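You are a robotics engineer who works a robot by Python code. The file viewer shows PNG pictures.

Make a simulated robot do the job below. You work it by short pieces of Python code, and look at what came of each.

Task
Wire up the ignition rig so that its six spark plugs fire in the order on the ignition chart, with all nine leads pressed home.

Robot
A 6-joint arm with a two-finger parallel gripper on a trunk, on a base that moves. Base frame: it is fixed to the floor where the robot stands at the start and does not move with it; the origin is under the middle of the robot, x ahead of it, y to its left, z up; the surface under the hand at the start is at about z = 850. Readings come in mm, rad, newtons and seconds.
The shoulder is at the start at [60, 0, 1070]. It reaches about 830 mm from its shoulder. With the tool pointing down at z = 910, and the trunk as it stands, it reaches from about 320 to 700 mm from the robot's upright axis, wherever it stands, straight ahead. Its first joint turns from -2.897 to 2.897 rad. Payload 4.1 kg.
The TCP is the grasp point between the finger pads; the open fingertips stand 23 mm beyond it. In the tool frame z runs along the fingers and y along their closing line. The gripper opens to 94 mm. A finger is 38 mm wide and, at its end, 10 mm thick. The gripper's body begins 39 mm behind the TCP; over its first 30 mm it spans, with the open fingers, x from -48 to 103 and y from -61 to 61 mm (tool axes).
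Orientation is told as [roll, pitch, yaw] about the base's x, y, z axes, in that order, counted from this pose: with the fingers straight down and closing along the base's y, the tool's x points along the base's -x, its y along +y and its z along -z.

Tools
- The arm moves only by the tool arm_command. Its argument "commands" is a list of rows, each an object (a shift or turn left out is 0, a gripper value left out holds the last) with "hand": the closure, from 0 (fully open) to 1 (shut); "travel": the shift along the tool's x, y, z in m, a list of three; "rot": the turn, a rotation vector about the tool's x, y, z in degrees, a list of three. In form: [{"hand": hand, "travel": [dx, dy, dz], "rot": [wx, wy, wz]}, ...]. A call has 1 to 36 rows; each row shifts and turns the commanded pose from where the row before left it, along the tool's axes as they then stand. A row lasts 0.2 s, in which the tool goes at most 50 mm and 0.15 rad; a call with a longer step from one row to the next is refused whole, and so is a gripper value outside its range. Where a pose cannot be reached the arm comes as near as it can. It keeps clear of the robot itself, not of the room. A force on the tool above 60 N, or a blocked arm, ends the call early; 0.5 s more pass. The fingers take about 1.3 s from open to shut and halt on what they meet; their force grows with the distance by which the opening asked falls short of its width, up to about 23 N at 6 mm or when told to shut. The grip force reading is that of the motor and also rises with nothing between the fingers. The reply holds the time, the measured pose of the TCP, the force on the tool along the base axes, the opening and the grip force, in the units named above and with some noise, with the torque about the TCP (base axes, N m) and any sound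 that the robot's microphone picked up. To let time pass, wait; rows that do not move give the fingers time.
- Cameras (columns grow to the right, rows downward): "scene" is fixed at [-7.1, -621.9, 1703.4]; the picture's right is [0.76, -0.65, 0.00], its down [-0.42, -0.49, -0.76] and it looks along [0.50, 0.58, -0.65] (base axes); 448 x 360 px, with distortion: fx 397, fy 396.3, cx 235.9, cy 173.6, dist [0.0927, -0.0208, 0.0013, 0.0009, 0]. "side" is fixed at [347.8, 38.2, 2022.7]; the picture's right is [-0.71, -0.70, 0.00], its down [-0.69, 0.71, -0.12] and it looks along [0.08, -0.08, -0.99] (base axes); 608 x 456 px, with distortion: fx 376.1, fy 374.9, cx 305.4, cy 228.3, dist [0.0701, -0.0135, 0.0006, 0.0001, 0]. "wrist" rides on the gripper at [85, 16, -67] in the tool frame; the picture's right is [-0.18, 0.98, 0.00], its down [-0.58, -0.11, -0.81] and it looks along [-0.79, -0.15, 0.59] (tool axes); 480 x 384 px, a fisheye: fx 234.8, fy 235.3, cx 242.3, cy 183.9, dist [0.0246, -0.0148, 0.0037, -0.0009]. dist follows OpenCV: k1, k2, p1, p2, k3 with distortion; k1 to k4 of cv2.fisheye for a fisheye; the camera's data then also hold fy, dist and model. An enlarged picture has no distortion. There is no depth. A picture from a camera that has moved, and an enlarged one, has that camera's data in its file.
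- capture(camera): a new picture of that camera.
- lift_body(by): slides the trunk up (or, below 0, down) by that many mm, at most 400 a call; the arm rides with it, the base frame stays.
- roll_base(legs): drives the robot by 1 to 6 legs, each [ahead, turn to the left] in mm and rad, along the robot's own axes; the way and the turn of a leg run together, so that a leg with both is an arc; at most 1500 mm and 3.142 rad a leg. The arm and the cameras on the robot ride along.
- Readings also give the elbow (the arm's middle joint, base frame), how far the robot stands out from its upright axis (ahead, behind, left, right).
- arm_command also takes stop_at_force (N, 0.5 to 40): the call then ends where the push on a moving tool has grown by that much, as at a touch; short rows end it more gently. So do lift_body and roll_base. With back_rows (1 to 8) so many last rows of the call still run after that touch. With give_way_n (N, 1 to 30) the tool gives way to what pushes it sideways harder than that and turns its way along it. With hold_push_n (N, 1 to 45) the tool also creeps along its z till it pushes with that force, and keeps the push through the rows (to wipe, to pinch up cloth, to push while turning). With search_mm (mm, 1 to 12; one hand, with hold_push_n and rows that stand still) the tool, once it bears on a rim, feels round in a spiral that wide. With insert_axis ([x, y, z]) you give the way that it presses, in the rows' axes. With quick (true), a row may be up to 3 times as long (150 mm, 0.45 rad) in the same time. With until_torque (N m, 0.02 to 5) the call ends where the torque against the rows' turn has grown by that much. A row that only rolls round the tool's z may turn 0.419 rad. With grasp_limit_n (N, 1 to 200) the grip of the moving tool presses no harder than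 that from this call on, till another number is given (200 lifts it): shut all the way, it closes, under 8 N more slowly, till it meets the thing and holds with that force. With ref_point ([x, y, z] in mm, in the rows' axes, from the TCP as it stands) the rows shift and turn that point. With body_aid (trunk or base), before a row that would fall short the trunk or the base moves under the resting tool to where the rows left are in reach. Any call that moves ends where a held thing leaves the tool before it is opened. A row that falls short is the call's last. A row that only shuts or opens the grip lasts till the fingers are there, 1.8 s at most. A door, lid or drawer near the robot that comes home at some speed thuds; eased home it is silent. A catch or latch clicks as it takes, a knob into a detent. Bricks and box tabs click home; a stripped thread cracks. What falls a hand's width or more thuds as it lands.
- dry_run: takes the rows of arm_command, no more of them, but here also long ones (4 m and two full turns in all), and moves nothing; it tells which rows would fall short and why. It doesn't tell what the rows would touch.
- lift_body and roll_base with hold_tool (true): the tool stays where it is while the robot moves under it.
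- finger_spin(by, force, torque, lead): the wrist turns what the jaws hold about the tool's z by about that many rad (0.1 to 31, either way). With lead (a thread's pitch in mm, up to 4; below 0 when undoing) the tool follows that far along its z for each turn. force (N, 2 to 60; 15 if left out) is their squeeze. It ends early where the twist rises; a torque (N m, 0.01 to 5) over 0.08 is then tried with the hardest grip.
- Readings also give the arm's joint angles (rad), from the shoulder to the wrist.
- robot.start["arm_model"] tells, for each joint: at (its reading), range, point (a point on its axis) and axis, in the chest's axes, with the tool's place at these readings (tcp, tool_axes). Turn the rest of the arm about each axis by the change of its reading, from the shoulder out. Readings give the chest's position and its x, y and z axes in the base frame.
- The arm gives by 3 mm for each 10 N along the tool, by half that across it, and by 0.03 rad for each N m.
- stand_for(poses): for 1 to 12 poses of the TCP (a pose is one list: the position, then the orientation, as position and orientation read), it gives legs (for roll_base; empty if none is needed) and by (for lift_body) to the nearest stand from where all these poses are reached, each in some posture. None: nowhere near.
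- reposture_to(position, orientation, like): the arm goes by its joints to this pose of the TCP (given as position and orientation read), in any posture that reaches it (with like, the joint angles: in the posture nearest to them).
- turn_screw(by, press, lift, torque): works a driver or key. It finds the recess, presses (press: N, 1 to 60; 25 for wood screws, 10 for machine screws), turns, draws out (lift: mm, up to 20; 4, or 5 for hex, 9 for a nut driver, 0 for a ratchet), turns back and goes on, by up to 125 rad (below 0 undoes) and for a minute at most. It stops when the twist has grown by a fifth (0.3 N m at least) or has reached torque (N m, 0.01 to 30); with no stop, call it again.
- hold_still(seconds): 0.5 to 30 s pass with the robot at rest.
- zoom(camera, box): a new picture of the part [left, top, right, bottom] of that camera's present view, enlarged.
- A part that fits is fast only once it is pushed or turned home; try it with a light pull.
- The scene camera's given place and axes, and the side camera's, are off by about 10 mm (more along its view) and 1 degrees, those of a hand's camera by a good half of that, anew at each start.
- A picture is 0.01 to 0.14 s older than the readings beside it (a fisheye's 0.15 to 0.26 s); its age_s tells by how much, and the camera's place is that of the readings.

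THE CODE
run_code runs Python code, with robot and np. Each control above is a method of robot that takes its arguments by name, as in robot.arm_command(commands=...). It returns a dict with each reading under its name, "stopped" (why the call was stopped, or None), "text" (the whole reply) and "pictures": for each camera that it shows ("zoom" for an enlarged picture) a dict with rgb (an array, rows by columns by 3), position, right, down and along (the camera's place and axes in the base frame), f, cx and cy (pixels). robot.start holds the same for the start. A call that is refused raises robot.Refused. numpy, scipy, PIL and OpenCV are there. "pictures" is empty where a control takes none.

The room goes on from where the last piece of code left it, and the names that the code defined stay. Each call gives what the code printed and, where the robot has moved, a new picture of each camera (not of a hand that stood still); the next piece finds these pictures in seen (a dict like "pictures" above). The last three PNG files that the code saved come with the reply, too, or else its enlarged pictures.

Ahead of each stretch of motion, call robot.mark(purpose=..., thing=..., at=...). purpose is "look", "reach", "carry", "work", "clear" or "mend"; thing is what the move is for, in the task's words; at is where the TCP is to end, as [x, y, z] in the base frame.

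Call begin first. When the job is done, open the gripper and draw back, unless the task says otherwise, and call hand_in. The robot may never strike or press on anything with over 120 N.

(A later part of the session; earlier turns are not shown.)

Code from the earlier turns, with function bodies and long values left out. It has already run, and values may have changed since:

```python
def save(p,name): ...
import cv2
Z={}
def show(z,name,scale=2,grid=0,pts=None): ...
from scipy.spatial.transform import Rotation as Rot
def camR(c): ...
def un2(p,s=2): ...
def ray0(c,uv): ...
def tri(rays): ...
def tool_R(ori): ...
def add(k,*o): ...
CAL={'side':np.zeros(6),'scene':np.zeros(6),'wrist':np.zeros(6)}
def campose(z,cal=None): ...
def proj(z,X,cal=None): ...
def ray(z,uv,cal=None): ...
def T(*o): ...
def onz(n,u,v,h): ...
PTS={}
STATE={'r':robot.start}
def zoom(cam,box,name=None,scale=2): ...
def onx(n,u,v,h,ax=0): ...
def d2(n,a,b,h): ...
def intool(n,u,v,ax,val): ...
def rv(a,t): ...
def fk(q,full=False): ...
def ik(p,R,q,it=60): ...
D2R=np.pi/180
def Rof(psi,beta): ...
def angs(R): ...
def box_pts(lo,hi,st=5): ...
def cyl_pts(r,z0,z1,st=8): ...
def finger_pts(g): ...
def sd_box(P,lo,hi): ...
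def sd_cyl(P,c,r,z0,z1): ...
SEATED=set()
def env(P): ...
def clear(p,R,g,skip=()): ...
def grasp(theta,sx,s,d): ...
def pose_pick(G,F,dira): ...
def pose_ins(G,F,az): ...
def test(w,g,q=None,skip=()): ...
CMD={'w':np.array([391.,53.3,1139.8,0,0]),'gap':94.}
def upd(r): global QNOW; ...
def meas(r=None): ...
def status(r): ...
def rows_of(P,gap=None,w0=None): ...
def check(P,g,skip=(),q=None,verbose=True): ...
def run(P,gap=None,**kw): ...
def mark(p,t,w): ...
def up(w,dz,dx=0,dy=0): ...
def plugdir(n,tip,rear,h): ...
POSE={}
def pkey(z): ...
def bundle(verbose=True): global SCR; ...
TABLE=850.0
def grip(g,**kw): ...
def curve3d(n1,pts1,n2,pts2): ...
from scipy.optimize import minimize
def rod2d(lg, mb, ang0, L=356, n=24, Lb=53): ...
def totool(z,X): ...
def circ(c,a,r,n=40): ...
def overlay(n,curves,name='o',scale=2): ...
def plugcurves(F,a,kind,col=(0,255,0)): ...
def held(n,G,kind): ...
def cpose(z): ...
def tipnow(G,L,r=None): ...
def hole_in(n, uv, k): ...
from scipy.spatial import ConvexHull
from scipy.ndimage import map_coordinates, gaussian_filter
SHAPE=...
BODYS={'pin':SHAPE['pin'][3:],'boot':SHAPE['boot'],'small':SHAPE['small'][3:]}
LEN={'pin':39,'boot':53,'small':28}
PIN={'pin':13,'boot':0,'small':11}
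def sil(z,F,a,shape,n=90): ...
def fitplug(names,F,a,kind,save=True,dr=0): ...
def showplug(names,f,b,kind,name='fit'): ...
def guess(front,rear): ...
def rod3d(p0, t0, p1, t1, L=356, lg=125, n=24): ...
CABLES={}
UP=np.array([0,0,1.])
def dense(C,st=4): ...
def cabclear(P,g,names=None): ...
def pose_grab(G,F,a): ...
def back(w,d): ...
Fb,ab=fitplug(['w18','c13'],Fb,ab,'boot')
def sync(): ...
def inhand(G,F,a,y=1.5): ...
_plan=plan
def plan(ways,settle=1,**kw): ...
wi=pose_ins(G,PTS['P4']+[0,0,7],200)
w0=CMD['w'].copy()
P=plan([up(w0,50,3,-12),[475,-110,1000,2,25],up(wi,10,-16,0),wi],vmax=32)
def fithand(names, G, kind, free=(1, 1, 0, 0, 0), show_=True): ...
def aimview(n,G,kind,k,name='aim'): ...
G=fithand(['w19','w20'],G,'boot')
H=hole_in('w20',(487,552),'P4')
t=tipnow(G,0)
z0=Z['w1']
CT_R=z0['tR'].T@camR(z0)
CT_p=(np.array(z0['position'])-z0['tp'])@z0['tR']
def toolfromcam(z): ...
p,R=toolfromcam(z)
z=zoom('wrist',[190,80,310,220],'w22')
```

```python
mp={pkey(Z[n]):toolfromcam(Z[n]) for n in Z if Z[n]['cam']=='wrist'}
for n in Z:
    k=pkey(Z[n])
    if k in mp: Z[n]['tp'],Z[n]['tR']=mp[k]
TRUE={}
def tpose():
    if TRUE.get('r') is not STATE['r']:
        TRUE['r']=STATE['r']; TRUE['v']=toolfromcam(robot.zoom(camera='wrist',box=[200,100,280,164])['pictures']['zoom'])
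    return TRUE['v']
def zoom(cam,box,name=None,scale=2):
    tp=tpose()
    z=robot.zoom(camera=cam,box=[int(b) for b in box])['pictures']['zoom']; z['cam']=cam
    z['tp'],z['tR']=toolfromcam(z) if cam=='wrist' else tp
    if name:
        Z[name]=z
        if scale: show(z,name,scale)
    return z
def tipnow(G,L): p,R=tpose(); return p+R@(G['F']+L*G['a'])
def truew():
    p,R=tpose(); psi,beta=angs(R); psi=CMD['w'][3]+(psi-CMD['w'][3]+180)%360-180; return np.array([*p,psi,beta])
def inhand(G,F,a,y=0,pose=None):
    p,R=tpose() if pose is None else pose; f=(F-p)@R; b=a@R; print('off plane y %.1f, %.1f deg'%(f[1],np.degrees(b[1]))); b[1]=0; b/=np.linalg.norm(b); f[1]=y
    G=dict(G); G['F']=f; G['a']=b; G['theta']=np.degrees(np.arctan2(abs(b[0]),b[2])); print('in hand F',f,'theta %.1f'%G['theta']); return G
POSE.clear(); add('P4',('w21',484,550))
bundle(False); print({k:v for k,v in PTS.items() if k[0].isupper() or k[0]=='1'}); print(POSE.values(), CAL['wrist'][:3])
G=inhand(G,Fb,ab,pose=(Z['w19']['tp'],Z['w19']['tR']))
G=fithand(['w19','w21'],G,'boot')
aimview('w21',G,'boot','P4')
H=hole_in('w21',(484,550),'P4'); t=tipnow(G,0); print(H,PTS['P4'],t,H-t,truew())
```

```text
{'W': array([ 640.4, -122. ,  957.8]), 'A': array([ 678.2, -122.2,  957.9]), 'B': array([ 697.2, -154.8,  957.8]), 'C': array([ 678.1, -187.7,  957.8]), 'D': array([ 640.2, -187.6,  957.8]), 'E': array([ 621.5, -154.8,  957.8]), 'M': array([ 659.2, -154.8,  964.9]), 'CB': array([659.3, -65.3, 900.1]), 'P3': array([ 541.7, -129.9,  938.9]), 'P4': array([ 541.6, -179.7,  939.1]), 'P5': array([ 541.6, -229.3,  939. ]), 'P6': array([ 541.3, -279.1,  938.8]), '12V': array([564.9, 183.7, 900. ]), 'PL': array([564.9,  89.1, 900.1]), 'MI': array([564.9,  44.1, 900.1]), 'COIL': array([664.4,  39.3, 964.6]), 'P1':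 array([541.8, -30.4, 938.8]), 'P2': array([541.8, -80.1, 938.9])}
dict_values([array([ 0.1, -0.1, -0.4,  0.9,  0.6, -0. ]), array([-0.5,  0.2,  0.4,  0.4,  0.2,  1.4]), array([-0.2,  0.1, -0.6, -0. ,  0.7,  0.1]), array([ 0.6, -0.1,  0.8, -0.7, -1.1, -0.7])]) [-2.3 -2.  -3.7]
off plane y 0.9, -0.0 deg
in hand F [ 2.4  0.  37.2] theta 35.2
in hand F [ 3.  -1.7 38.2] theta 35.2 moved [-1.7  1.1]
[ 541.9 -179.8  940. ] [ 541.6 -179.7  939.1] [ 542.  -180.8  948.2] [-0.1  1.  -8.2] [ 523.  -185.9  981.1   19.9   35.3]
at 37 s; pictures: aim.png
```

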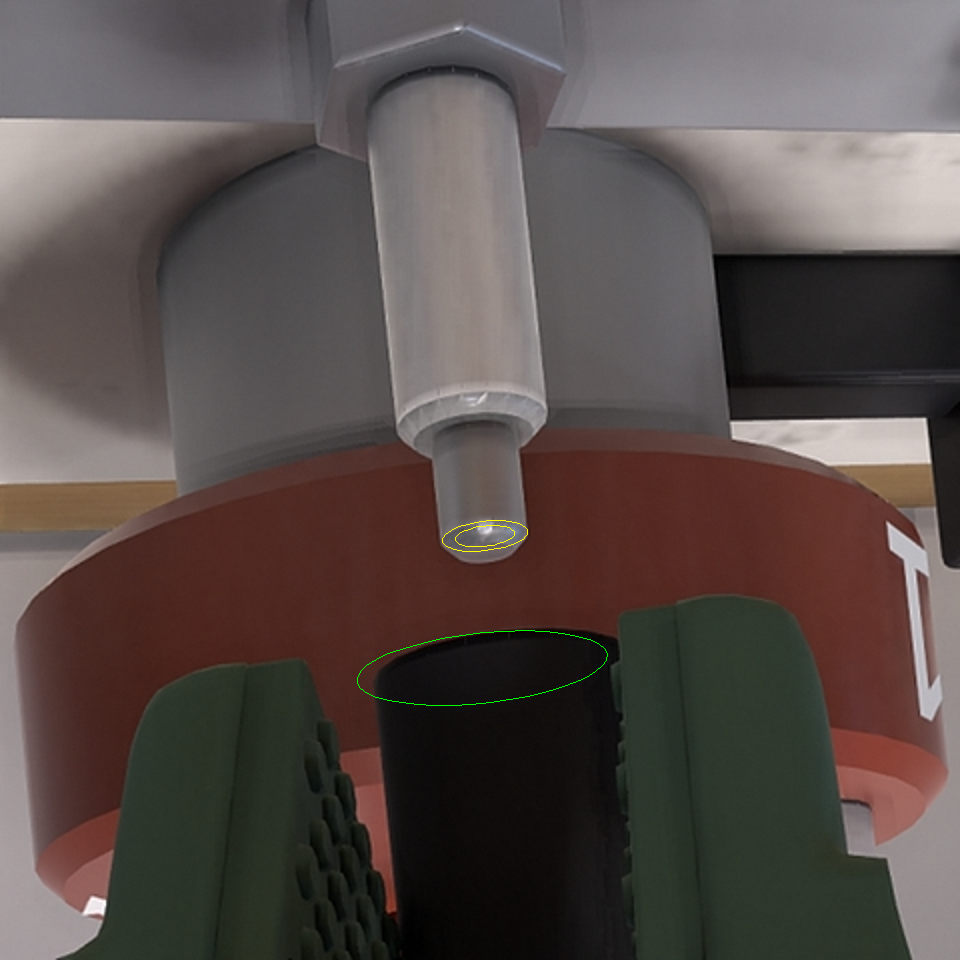

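```python
def fithand(names,G,kind,free=(1,1,0,0,0)):
    ims={n:[gaussian_filter(np.sqrt(Z[n]['rgb'][...,c].astype(float)),.7) for c in range(3)] for n in names}
    a0=G['a']; n0=np.array([-a0[2],0,a0[0]]); Y=np.array([0,1.,0]); idx=np.nonzero(free)[0]
    rad=BODYS[kind][0][1]; masks={}
    for n in names:
        z=Z[n]; m=np.ones(z['rgb'].shape[:2],np.uint8); cy=((campose(z)[0]-z['tp'])@z['tR'])[1]
        sg=1 if cy>0 else -1
        for B in [box_pts((-19,rad-1.6,-40),(19.5,rad+12,23.5),50)*[1,sg,1],box_pts((-27,-46,-62),(27,46,-38),200)]:
            uv=proj(z,B@z['tR'].T+z['tp']); cv2.fillConvexPoly(m,np.round(uv[ConvexHull(uv).vertices]).astype(np.int32),0)
        masks[n]=m
    def pose(x):
        p=np.zeros(5);p[idx]=x; a=a0+(p[3]*n0+p[4]*Y)/20; a/=np.linalg.norm(a)
        return G['F']-20*a0+p[0]*Y+p[1]*a0+p[2]*n0+20*a,a
    def score(x,wmm):
        f,a=pose(x); tot=0
        for n in names:
            z=Z[n]; F=z['tp']+z['tR']@f; b=z['tR']@a; w=max(1.,wmm*z['f']/abs((F-campose(z)[0])@campose(z)[1][:,2]))
            for shape,wt,np_ in [(BODYS[kind],1,120)]+([(SHAPE[kind][:3],.7,60)] if kind!='boot' else []):
                p,nn=sil(z,F,b,shape,np_); d=0
                for im in ims[n]:
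                    d=d+(map_coordinates(im,(p+w*nn).T[::-1],order=1,mode='nearest')-map_coordinates(im,(p-w*nn).T[::-1],order=1,mode='nearest'))**2
                v=map_coordinates(masks[n].astype(float),p.T[::-1],order=1,cval=0)
                tot+=wt*(v*np.tanh(np.sqrt(d)/5)+(1-v)*.3).mean()
        return -tot
    best=None
    for y0 in (-1,-.5,0,.5):
      for s0 in (-2,-1,0,1,2):
        x=np.zeros(len(idx)); x[0]=y0-G['F'][1]; x[1]=s0; s=score(x,.5)
        if best is None or s<best[0]: best=(s,x)
    x=best[1]
    for wmm,st in [(.4,.4),(.2,.2)]:
        x=minimize(score,x,args=(wmm,),method='Nelder-Mead',options=dict(initial_simplex=np.vstack([x,x+st*np.eye(len(x))]),xatol=.02,fatol=1e-4,maxfev=300)).x
    f,a=pose(x); G=dict(G); G['F']=f; G['a']=a; G['theta']=np.degrees(np.arctan2(abs(a[0]),a[2])); print('in hand F',f,'theta %.1f'%G['theta'],'moved',x)
    return G
G=fithand(['w19','w21'],G,'boot')
aimview('w21',G,'boot','P4')
t=tipnow(G,0); d=H-t; print(d)
w=CMD['w']+[d[0],d[1],0,0,0]; wh=up(w,d[2]-31)
mark('work','press the boot onto spark plug 4',wh)
P=np.array([up(w,-3),up(w,-6)]+[up(w,z) for z in np.arange(-9,d[2]-31.1,-3)])
r=run(P,stop_at_force=8); print(tipnow(G,0))
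zoom('wrist',[190,60,290,160],'w23')
```

```text
in hand F [ 3.  -0.3 38.1] theta 35.2 moved [ 1.4 -0. ]
[ 0.4 -0.3 -8.2]
t 40.4 stop stopped in row 13: the force on the tool changed by as much as was asked; the commanded pose now lies on the row's line, as far along as the tool got meas [ 524.7 -185.8  948.1   19.8   35.3] cmd [ 524.7 -185.8  948.1   19.8   35.3] F [-0.3, 0.8, -1.2] gap 16.8 gf 23.2 q [  31.   29.  110.   61.   31. -102.]
    joints allow a turn about the tool's z of : [4.712, -1.222]
    stopped in row 13 : the force on the tool changed by as much as was asked; the commanded pose now lies on the row's line, as far along as the tool got
[ 543.1 -180.4  914.9]
at 40 s; pictures: scene, wrist, side, aim.png, w23.png
```

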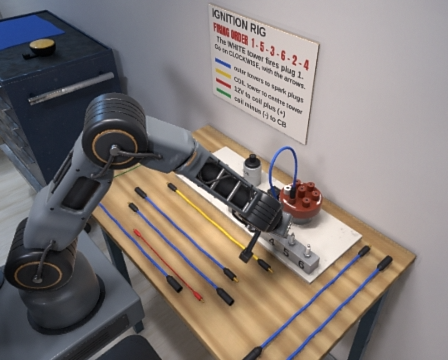

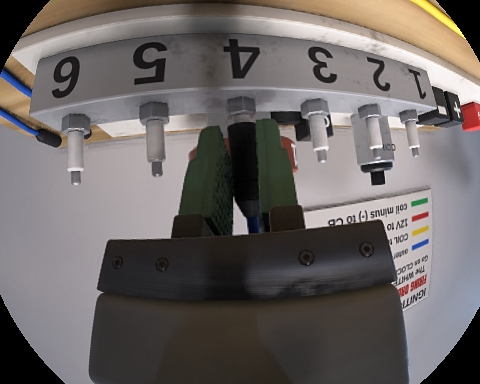

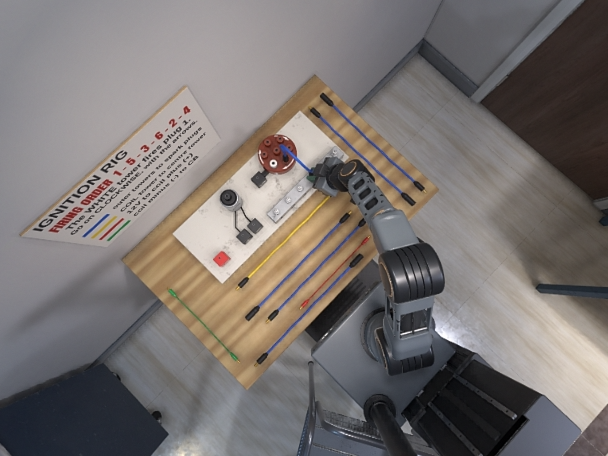

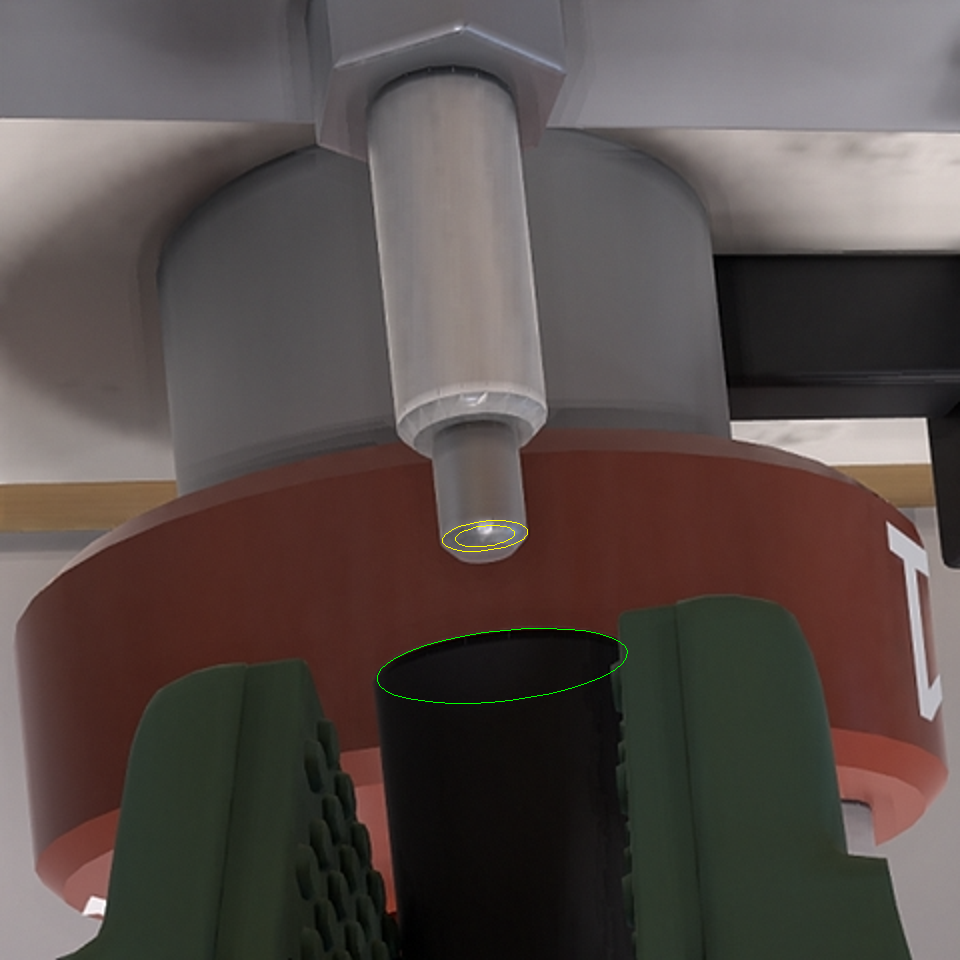

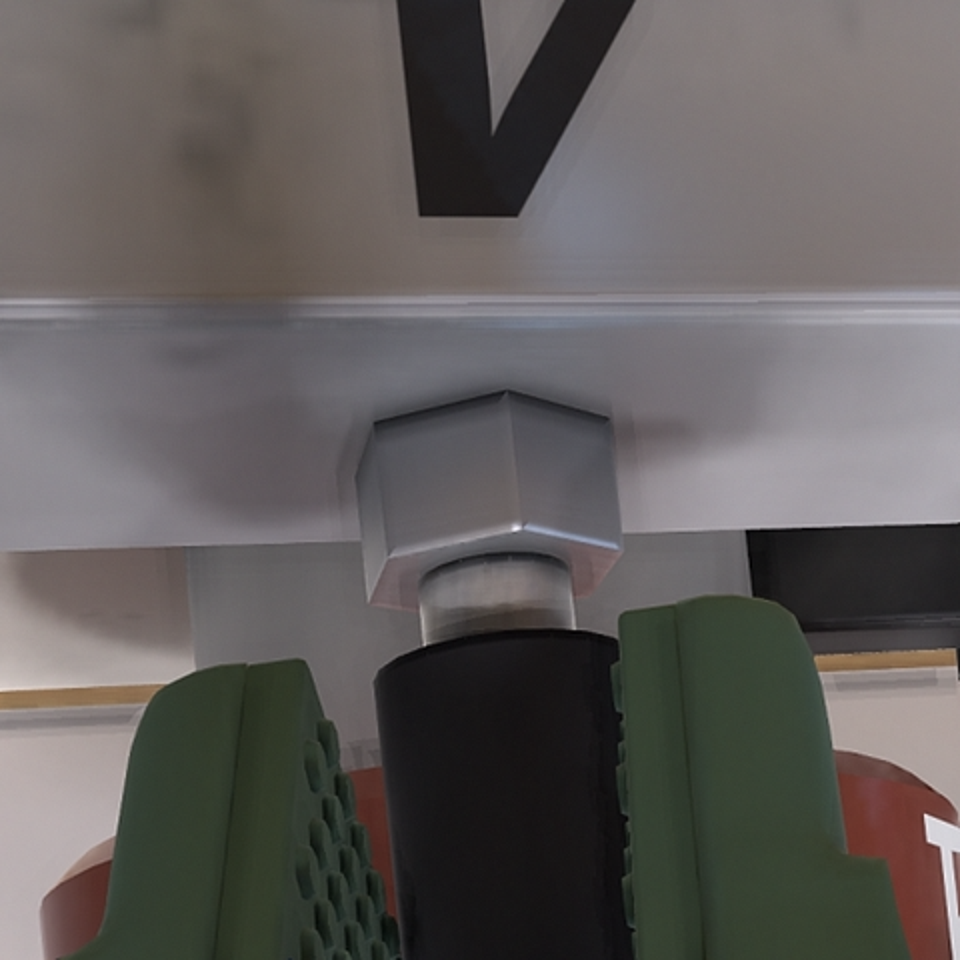

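```python
w=CMD['w'].copy()
P=np.array([up(w,-z) for z in (2,4,6,8,10,11.5,13,13,13)])
r=run(P,stop_at_force=24); print(tipnow(G,0))
zoom('wrist',[205,85,285,160],'w23')
```

```text
t 42.4 stop None meas [ 525.5 -184.8  941.2   19.9   36.1] cmd [ 524.7 -185.8  935.1   19.8   35.3] F [2.7, 2.7, 11.5] gap 16.8 gf 22.6 q [  31.   30.  111.   64.   31. -105.]
    mean force : [3.74, 2.43, 11.89]
    joints allow a turn about the tool's z of : [4.712, -1.047]
    heard : snap
[ 543.7 -181.   907.9]
at 42 s; pictures: scene, wrist, side, w23.png
```

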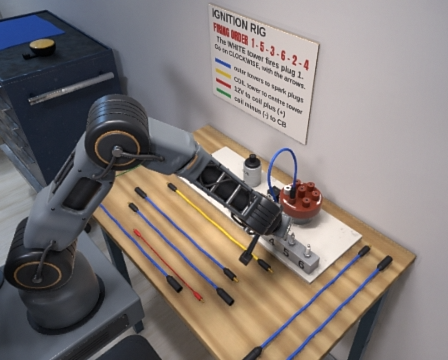

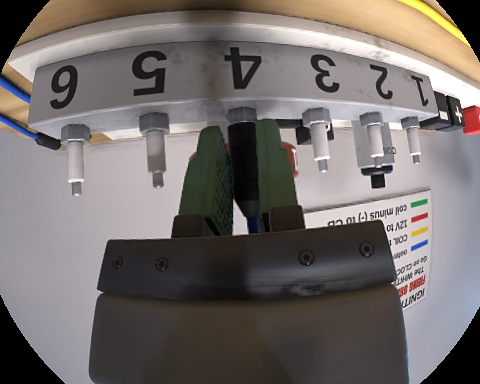

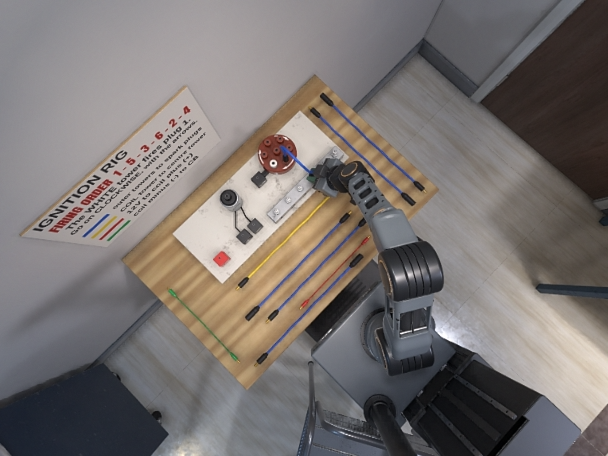

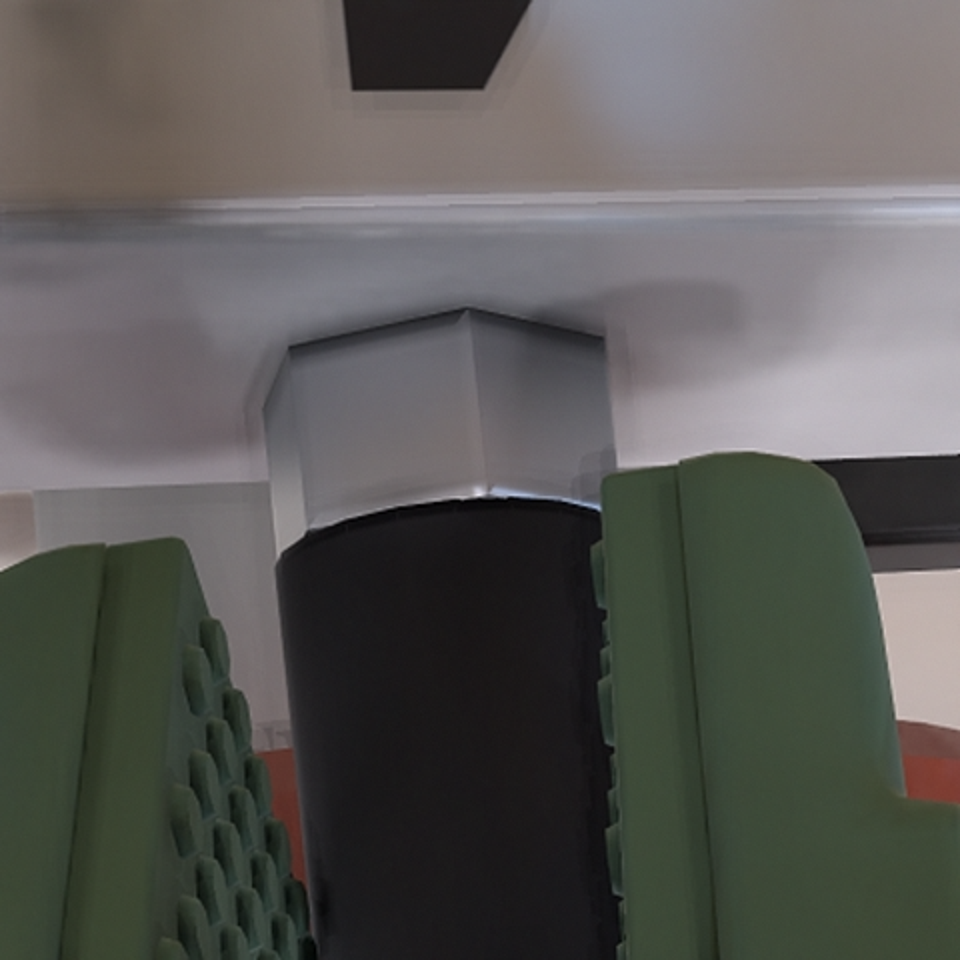

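```python
def pull(dz=2.5):
    F=np.array(STATE['r'].get('mean force',STATE['r']['wrist_force'])); m=meas(); w=CMD['w'].copy(); t0=tpose()[0].copy()
    w[2]=m[2]+.3
    r=run(np.array([up(w,-1),up(w,dz),up(w,dz),up(w,dz)])); print('rose by %.1f'%(tpose()[0][2]-t0[2]))
pull(); SEATED.add('P4')
CABLES['E']=rod3d(PTS['E']+39*UP,UP,PTS['P4']+(52-31)*UP,UP); print('apex',CABLES['E'][CABLES['E'][:,2].argmax()])
def flatplug(names,tip,dira,kind):
    a=np.array([np.cos(dira*D2R),np.sin(dira*D2R),0]); F=np.array([tip[0],tip[1],TABLE+BODYS[kind][0][1]])-a*PIN[kind]
    f,b=fitplug(names,F,a,kind); return f,b
f,b=flatplug(['s3','c3','w7'],PTS['b2R'],-90,'pin')
def pickpose(G,f,b,kind):
    w=pose_pick(G,(f[0],f[1],TABLE+BODYS[kind][0][1]),np.degrees(np.arctan2(b[1],b[0]))); w[3]=(w[3]+180)%360-180; return w
Gn=grasp(30,1,21,7.2); wp=pickpose(Gn,f,b,'pin'); print(wp)
w0=CMD['w'].copy()
P=plan([back(w0,40),[440,-190,1000,45,-15],up(wp,25)],vmax=36)
check(P[2:],24)
```

```text
t 43.3 stop None meas [ 525.8 -184.7  941.5   19.9   35.4] cmd [ 524.7 -185.8  944.    19.8   35.3] F [4.4, 1.2, -4.0] gap 16.8 gf 23.8 q [  31.   30.  111.   62.   30. -103.]
    mean force : [3.71, 0.69, -5.16]
    joints allow a turn about the tool's z of : [4.712, -1.222]
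rose by 0.2
apex [ 563.9 -172.7 1124.9]
F [ 385.5 -185.5  857.4] dir -89.7 dip -0.8 moved [ 0.2  0.2 -0.4  0.  -0.3] score 2.13
[ 385.3 -154.   878.3   90.3  -60. ]
rows 19 ikerr 0.000 limit margin [130.  84.  16.  82.  53.  81.] max dq 13 min|q6| 36 qend [  0.  34. 131. -82.  61. -17.] clear [(22.8, 'finger', 'P4', 0), (25.3, 'finger', 'table', 17), (25.3, 'finger', 'table', 18)]
at 43 s; pictures: scene, wrist, side, fit.png
```

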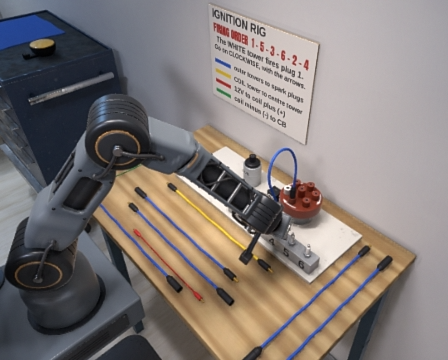

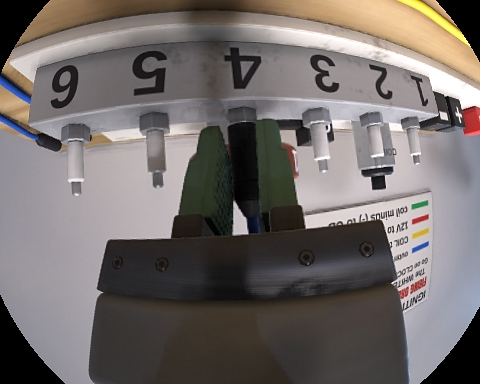

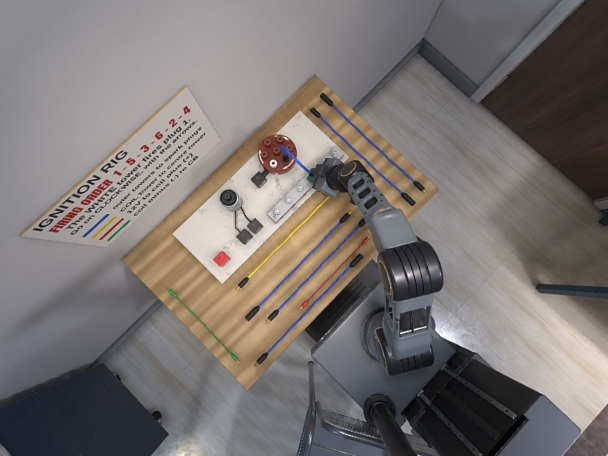

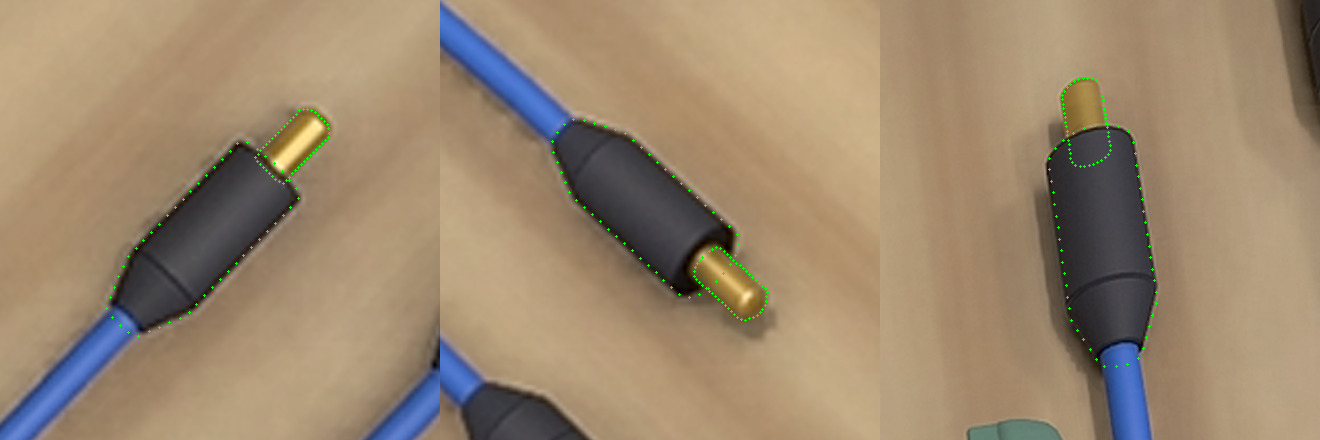

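```python
SHAPE['pin']=[(13,2.3),(12,3.5),(0,3.5),(0,7.5),(-29,7.5),(-38,4.2)]; BODYS['pin']=SHAPE['pin'][3:]; LEN['pin']=38
mark('clear','blue lead, boot',back(w0,40)); grip(25)
mark('reach','blue lead, pin end (for plug 3)',wp)
r=run(P,gap=[25]*4+[28]*(len(P)-4))
zoom('wrist',[180,80,310,220],'w24',0)
f,b=fitplug(['s3','c3','w24'],f,b,'pin')
G=Gn; wp=pickpose(G,f,b,'pin'); print(wp,truew())
```

```text
t 44.7 stop None meas [ 526.  -184.6  941.6   19.9   35.5] cmd [ 524.7 -185.8  944.    19.8   35.3] F [-0.5, 0.4, 1.0] gap 24.9 gf 0.1 q [  31.   30.  111.   62.   30. -103.]
    mean force : [-0.07, 0.2, 0.16]
    joints allow a turn about the tool's z of : [4.712, -1.222]
t 49.2 stop None meas [ 385.2 -153.4  903.8   90.5  -59.8] cmd [ 385.3 -154.   903.3   90.3  -60. ] F [-0.4, 0.2, 0.2] gap 27.6 gf 0.0 q [  0.  34. 132. -83.  61. -17.]
    joints allow a turn about the tool's z of : [3.142, -2.618]
F [ 385.4 -185.7  858.2] dir -90.4 dip -2.8 moved [ 0.1 -0.3  0.2  0.4 -0.5] score 2.00
[ 385.6 -154.3  878.3   89.6  -60. ] [ 384.6 -156.   902.7   90.5  -59.8]
at 49 s; pictures: scene, wrist, side, fit.png
```

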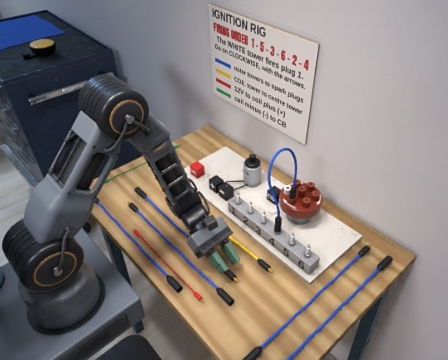

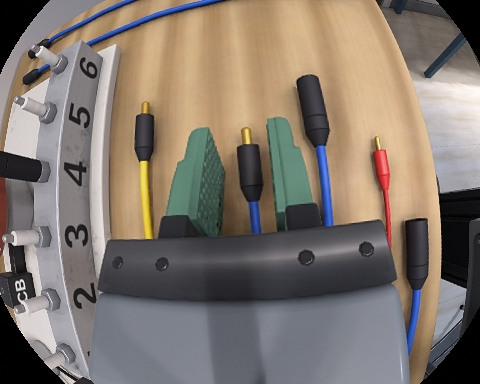

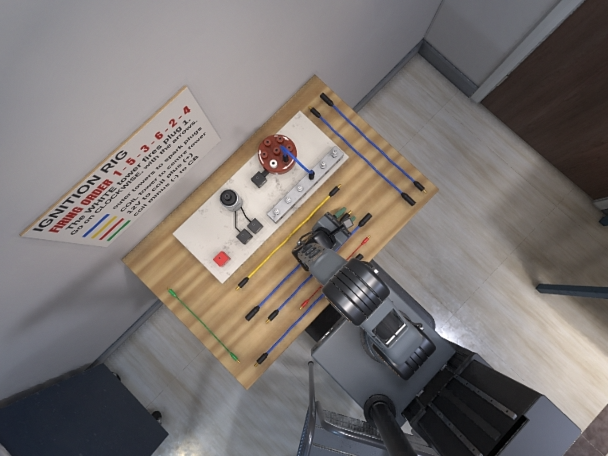

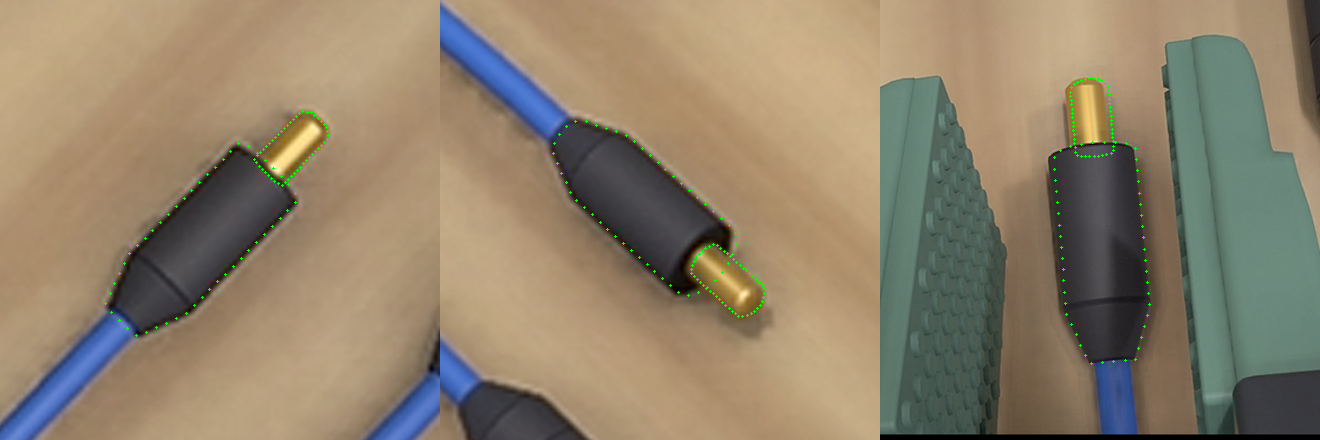

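```python
def corr(wt):
    d=np.array(wt)-truew(); d[3:]=np.array(wt)[3:]-CMD['w'][3:]; return CMD['w']+d
def down_grip(wt,g):
    w=corr(wt); r=run(plan([w],settle=0,vmax=14),gap=g,stop_at_force=6) if False else run(plan([w],settle=0,vmax=14),gap=g)
    return grip(0)
down_grip(wp,24); print(truew())
F0=np.array([f[0],f[1],857.5]); b0=np.array([b[0],b[1],0]); b0/=np.linalg.norm(b0)
G=inhand(G,F0,b0); zoom('wrist',[190,80,310,220],'w25',0); G=fithand(['w25'],G,'pin'); overlay('w25',held('w25',G,'pin'),'o1')
wi=pose_ins(G,PTS['B']+[0,0,13+8],242); print(wi); w0=CMD['w'].copy()
P=plan([up(w0,45,0,-12),[400,-215,1090,90,-25],[480,-150,1135,90,-3],[590,-100,1125,88,3],[670,-130,1075,78,12],up(wi,10,0,2),wi],vmax=28,wmax=6)
check(P[3:],15); cabclear(P,15)
```

```text
t 50.3 stop None meas [ 385.1 -153.7  879.8   89.9  -59.8] cmd [ 386.4 -152.4  878.8   89.6  -60. ] F [-0.7, -0.2, 0.1] gap 23.7 gf 0.0 q [ -0.  39. 130. -83.  60. -13.]
    joints allow a turn about the tool's z of : [3.142, -2.793]
t 51.1 stop None meas [ 385.  -153.6  880.    89.9  -59.8] cmd [ 386.4 -152.4  878.8   89.6  -60. ] F [-0.5, 0.3, 0.5] gap 14.4 gf 23.2 q [ -0.  39. 130. -83.  60. -13.]
    mean force : [-0.17, -0.01, 0.15]
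    joints allow a turn about the tool's z of : [3.142, -2.793]
[ 384.5 -153.2  877.9   90.   -59.8]
off plane y -0.8, 0.4 deg
in hand F [-1.3  0.  38.3] theta 30.2
in hand F [-1.5 -0.4 38. ] theta 30.2 moved [-0.4 -0.4]
[ 687.2 -172.6 1010.9   62.    30.2]
rows 26 ikerr 0.000 limit margin [141.  50.  14.  86.  18.  64.] max dq 13 min|q6| 50 qend [ 23.  65.  31.  30.  82. -89.] clear [(17.9, 'finger', 'M', 24), (17.9, 'finger', 'M', 25), (26.3, 'finger', 'M', 23)]
E [112, 107, 99, 88, 78, 72, 71, 69, 70, 71, 69, 66, 52, 35, 26, 31, 35, 38, 35, 30, 23, 9, 0, 1, 3, 6, 8, 9, 9]
at 51 s; pictures: scene, wrist, side, o1.png
```

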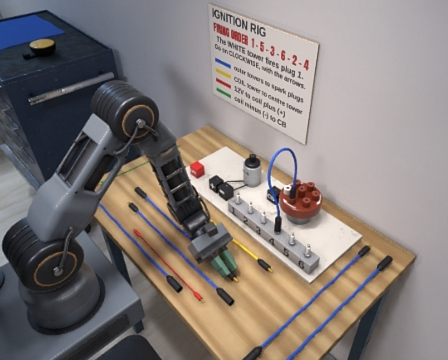

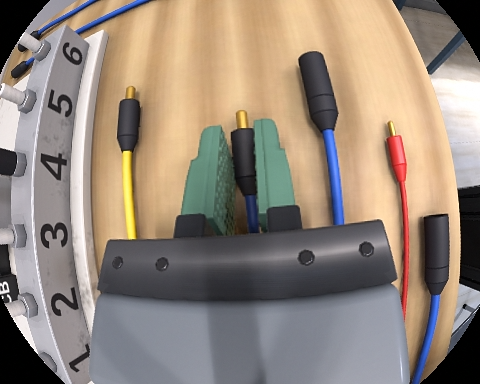

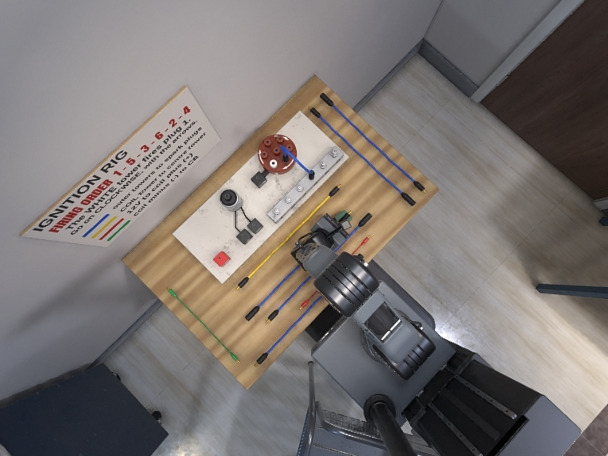

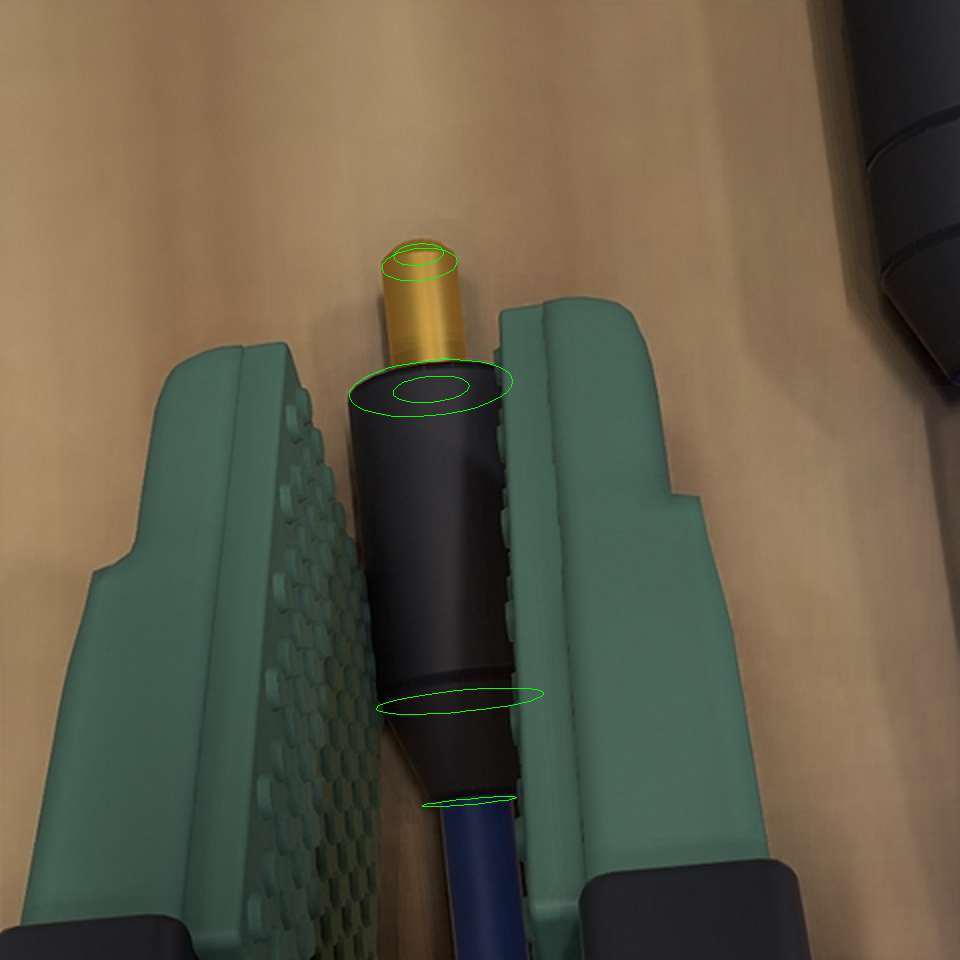

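```python
SHAPE['pin']=[(13.2,2.3),(12,3.5),(0,3.5),(0,7.5),(-28,7.5),(-38,4.0)]; BODYS['pin']=SHAPE['pin'][3:]
P=plan([up(w0,45,0,-12),[400,-215,1090,90,-25],[480,-150,1135,90,-3],[590,-100,1125,88,3],[678,-128,1075,78,12],up(wi,12,3,3),wi],vmax=28,wmax=6)
mark('carry','blue lead, pin end to the tower for plug 3',wi)
r=run(P)
zoom('wrist',[190,60,290,160],'w26',0); G=fithand(['w26'],G,'pin'); aimview('w26',G,'pin','B')
print(PTS['B']-tipnow(G,13))
```

```text
t 57.5 stop None meas [ 683.  -172.  1011.9   62.2   30.2] cmd [ 687.2 -172.6 1010.9   62.    30.2] F [0.4, -0.7, 0.0] gap 14.3 gf 22.9 q [ 23.  63.  36.  30.  80. -91.]
    joints allow a turn about the tool's z of : [4.538, -1.396]
in hand F [-1.1 -0.4 38.6] theta 30.2 moved [0.  0.7]
[ 4.4 -0.1 -7.1]
at 58 s; pictures: scene, wrist, side, aim.png
```

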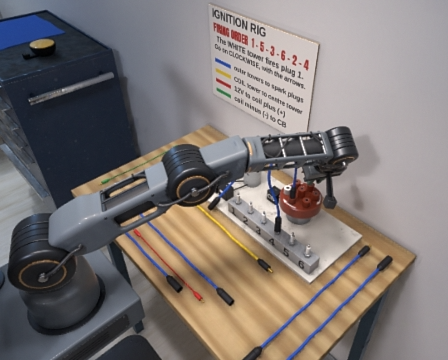

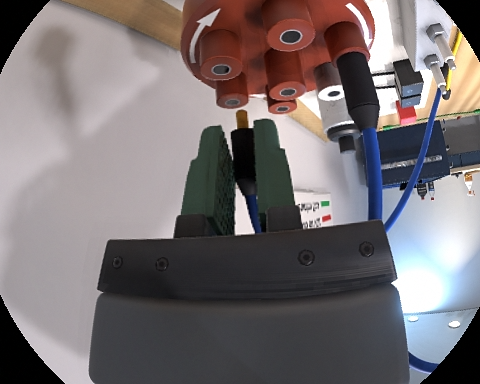

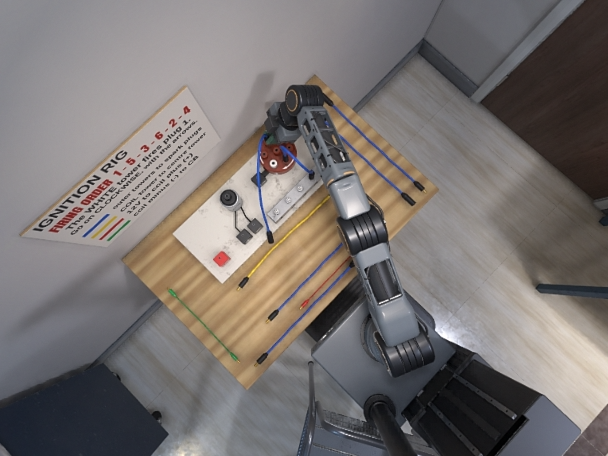

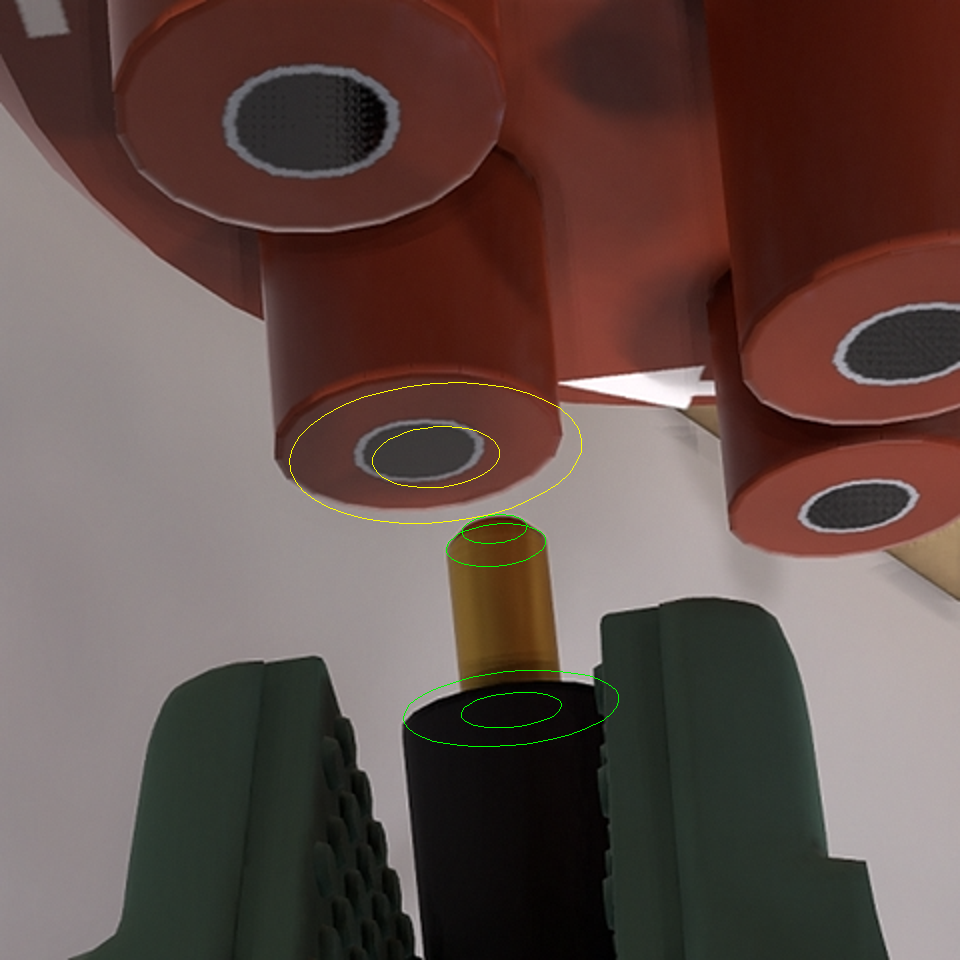

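```python
SHAPE['pin']=[(14,2.3),(12.8,3.5),(0,3.5),(0,7.5),(-28,7.5),(-38,4.0)]; BODYS['pin']=SHAPE['pin'][3:]; PIN['pin']=14
def ringfit(n,keys,prior=.002):
    # shift of the sockets, as this picture has them, against their calibrated places
    z=Z[n]; im=gaussian_filter(z['rgb'][...,2].astype(float)**.5,.6)
    def rad(k): return (2.75,2.0,3.5) if k in('12V','PL','MI','CB') else (4.4,3.6,5.2)
    C={k:[circ(PTS[k],UP,r,32) for r in rad(k)] for k in keys}
    def score(x,det=False):
        s=[]
        for k in keys:
            v=[map_coordinates(im,proj(z,c+x).T[::-1],order=1,mode='nearest') for c in C[k]]
            s.append((np.tanh((v[0]-v[1])/3)+np.tanh((v[0]-v[2])/3)).mean())
        return s if det else -np.mean(s)+prior*(x@x)
    g=np.arange(-2.4,2.5,.6); R=campose(z)[1]; ax=PTS[keys[0]]-campose(z)[0]; ax/=np.linalg.norm(ax); u=np.cross(ax,UP);u/=np.linalg.norm(u);v=np.cross(ax,u)
    cand=sorted([(score(i*u+j*v),i,j) for i in g for j in np.arange(-2.4,2.5,.3)])[:4]; best=None
    for _,i,j in cand:
        x=i*u+j*v; s=minimize(score,x,method='Nelder-Mead',options=dict(initial_simplex=np.vstack([x,x+.3*u,x+.2*v,x+.8*ax]),xatol=.02,fatol=1e-4))
        if best is None or s.fun<best.fun: best=s
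    print('ring shift',best.x,np.round(score(best.x,True),1)); return best.x
def aim(G,kind,k,keys,box):
    zoom('wrist',box,'wa',0); x=ringfit('wa',[k]+keys); z=Z['wa']; F=z['tp']+z['tR']@G['F']; a=z['tR']@G['a']
    overlay('wa',plugcurves(F,a,kind)+[(circ(PTS[j]+x,UP,2.75 if kind=='small' else 4.4),(255,255,0)) for j in [k]+keys],'aim')
    d=PTS[k]+x-(F+a*PIN[kind]); print('offset',d,'tilt',np.degrees(a[:2])); return d
G=fithand(['w26'],G,'pin')
d=aim(G,'pin','B',['C','D','M','A'],[195,20,325,135])
```

```text
in hand F [-1.5 -0.4 37.9] theta 30.2 moved [-0.  -0.8]
ring shift [ 1.8  0.1 -1. ] [1.4 1.7 1.9 1.8 1.7]
offset [ 6.2 -0.2 -8. ] tilt [ 0.1 -0.3]
at 61 s; pictures: aim.png
```

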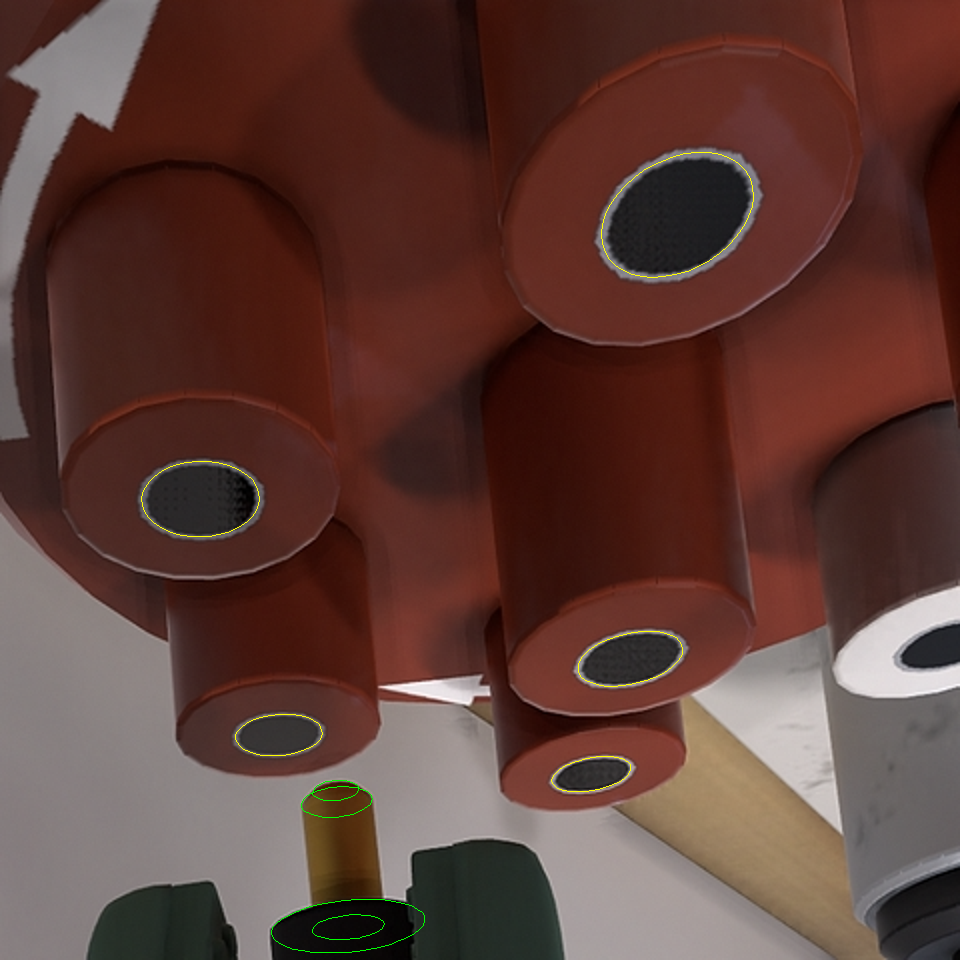

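```python
w=CMD['w']+[d[0],d[1],d[2]+3.5,0,0]
P=np.array([CMD['w']*.5+w*.5,w,w,w])
print(robot.dry_run(commands=rows_of(np.vstack([P,[up(w,-20)]])))['text'])
mark('work','press the blue lead into the tower for plug 3',up(w,-17))
r=run(P)
d=aim(G,'pin','B',['C','D','M'],[195,20,325,135])
```

```text
every row is in reach
t 66.2 stop None meas [ 690.5 -172.1 1007.5   62.2   30.1] cmd [ 693.4 -172.8 1006.5   62.    30.2] F [0.3, 0.0, -0.4] gap 14.3 gf 23.3 q [ 23.  66.  31.  30.  82. -89.]
    mean force : [-0.07, 0.24, -0.19]
    joints allow a turn about the tool's z of : [4.538, -1.396]
ring shift [ 1.4  0.  -0.9] [1.4 1.9 1.9 1.8]
offset [-0.3 -0.6 -3.9] tilt [ 0.1 -0.1]
at 66 s; pictures: scene, wrist, side, aim.png
```

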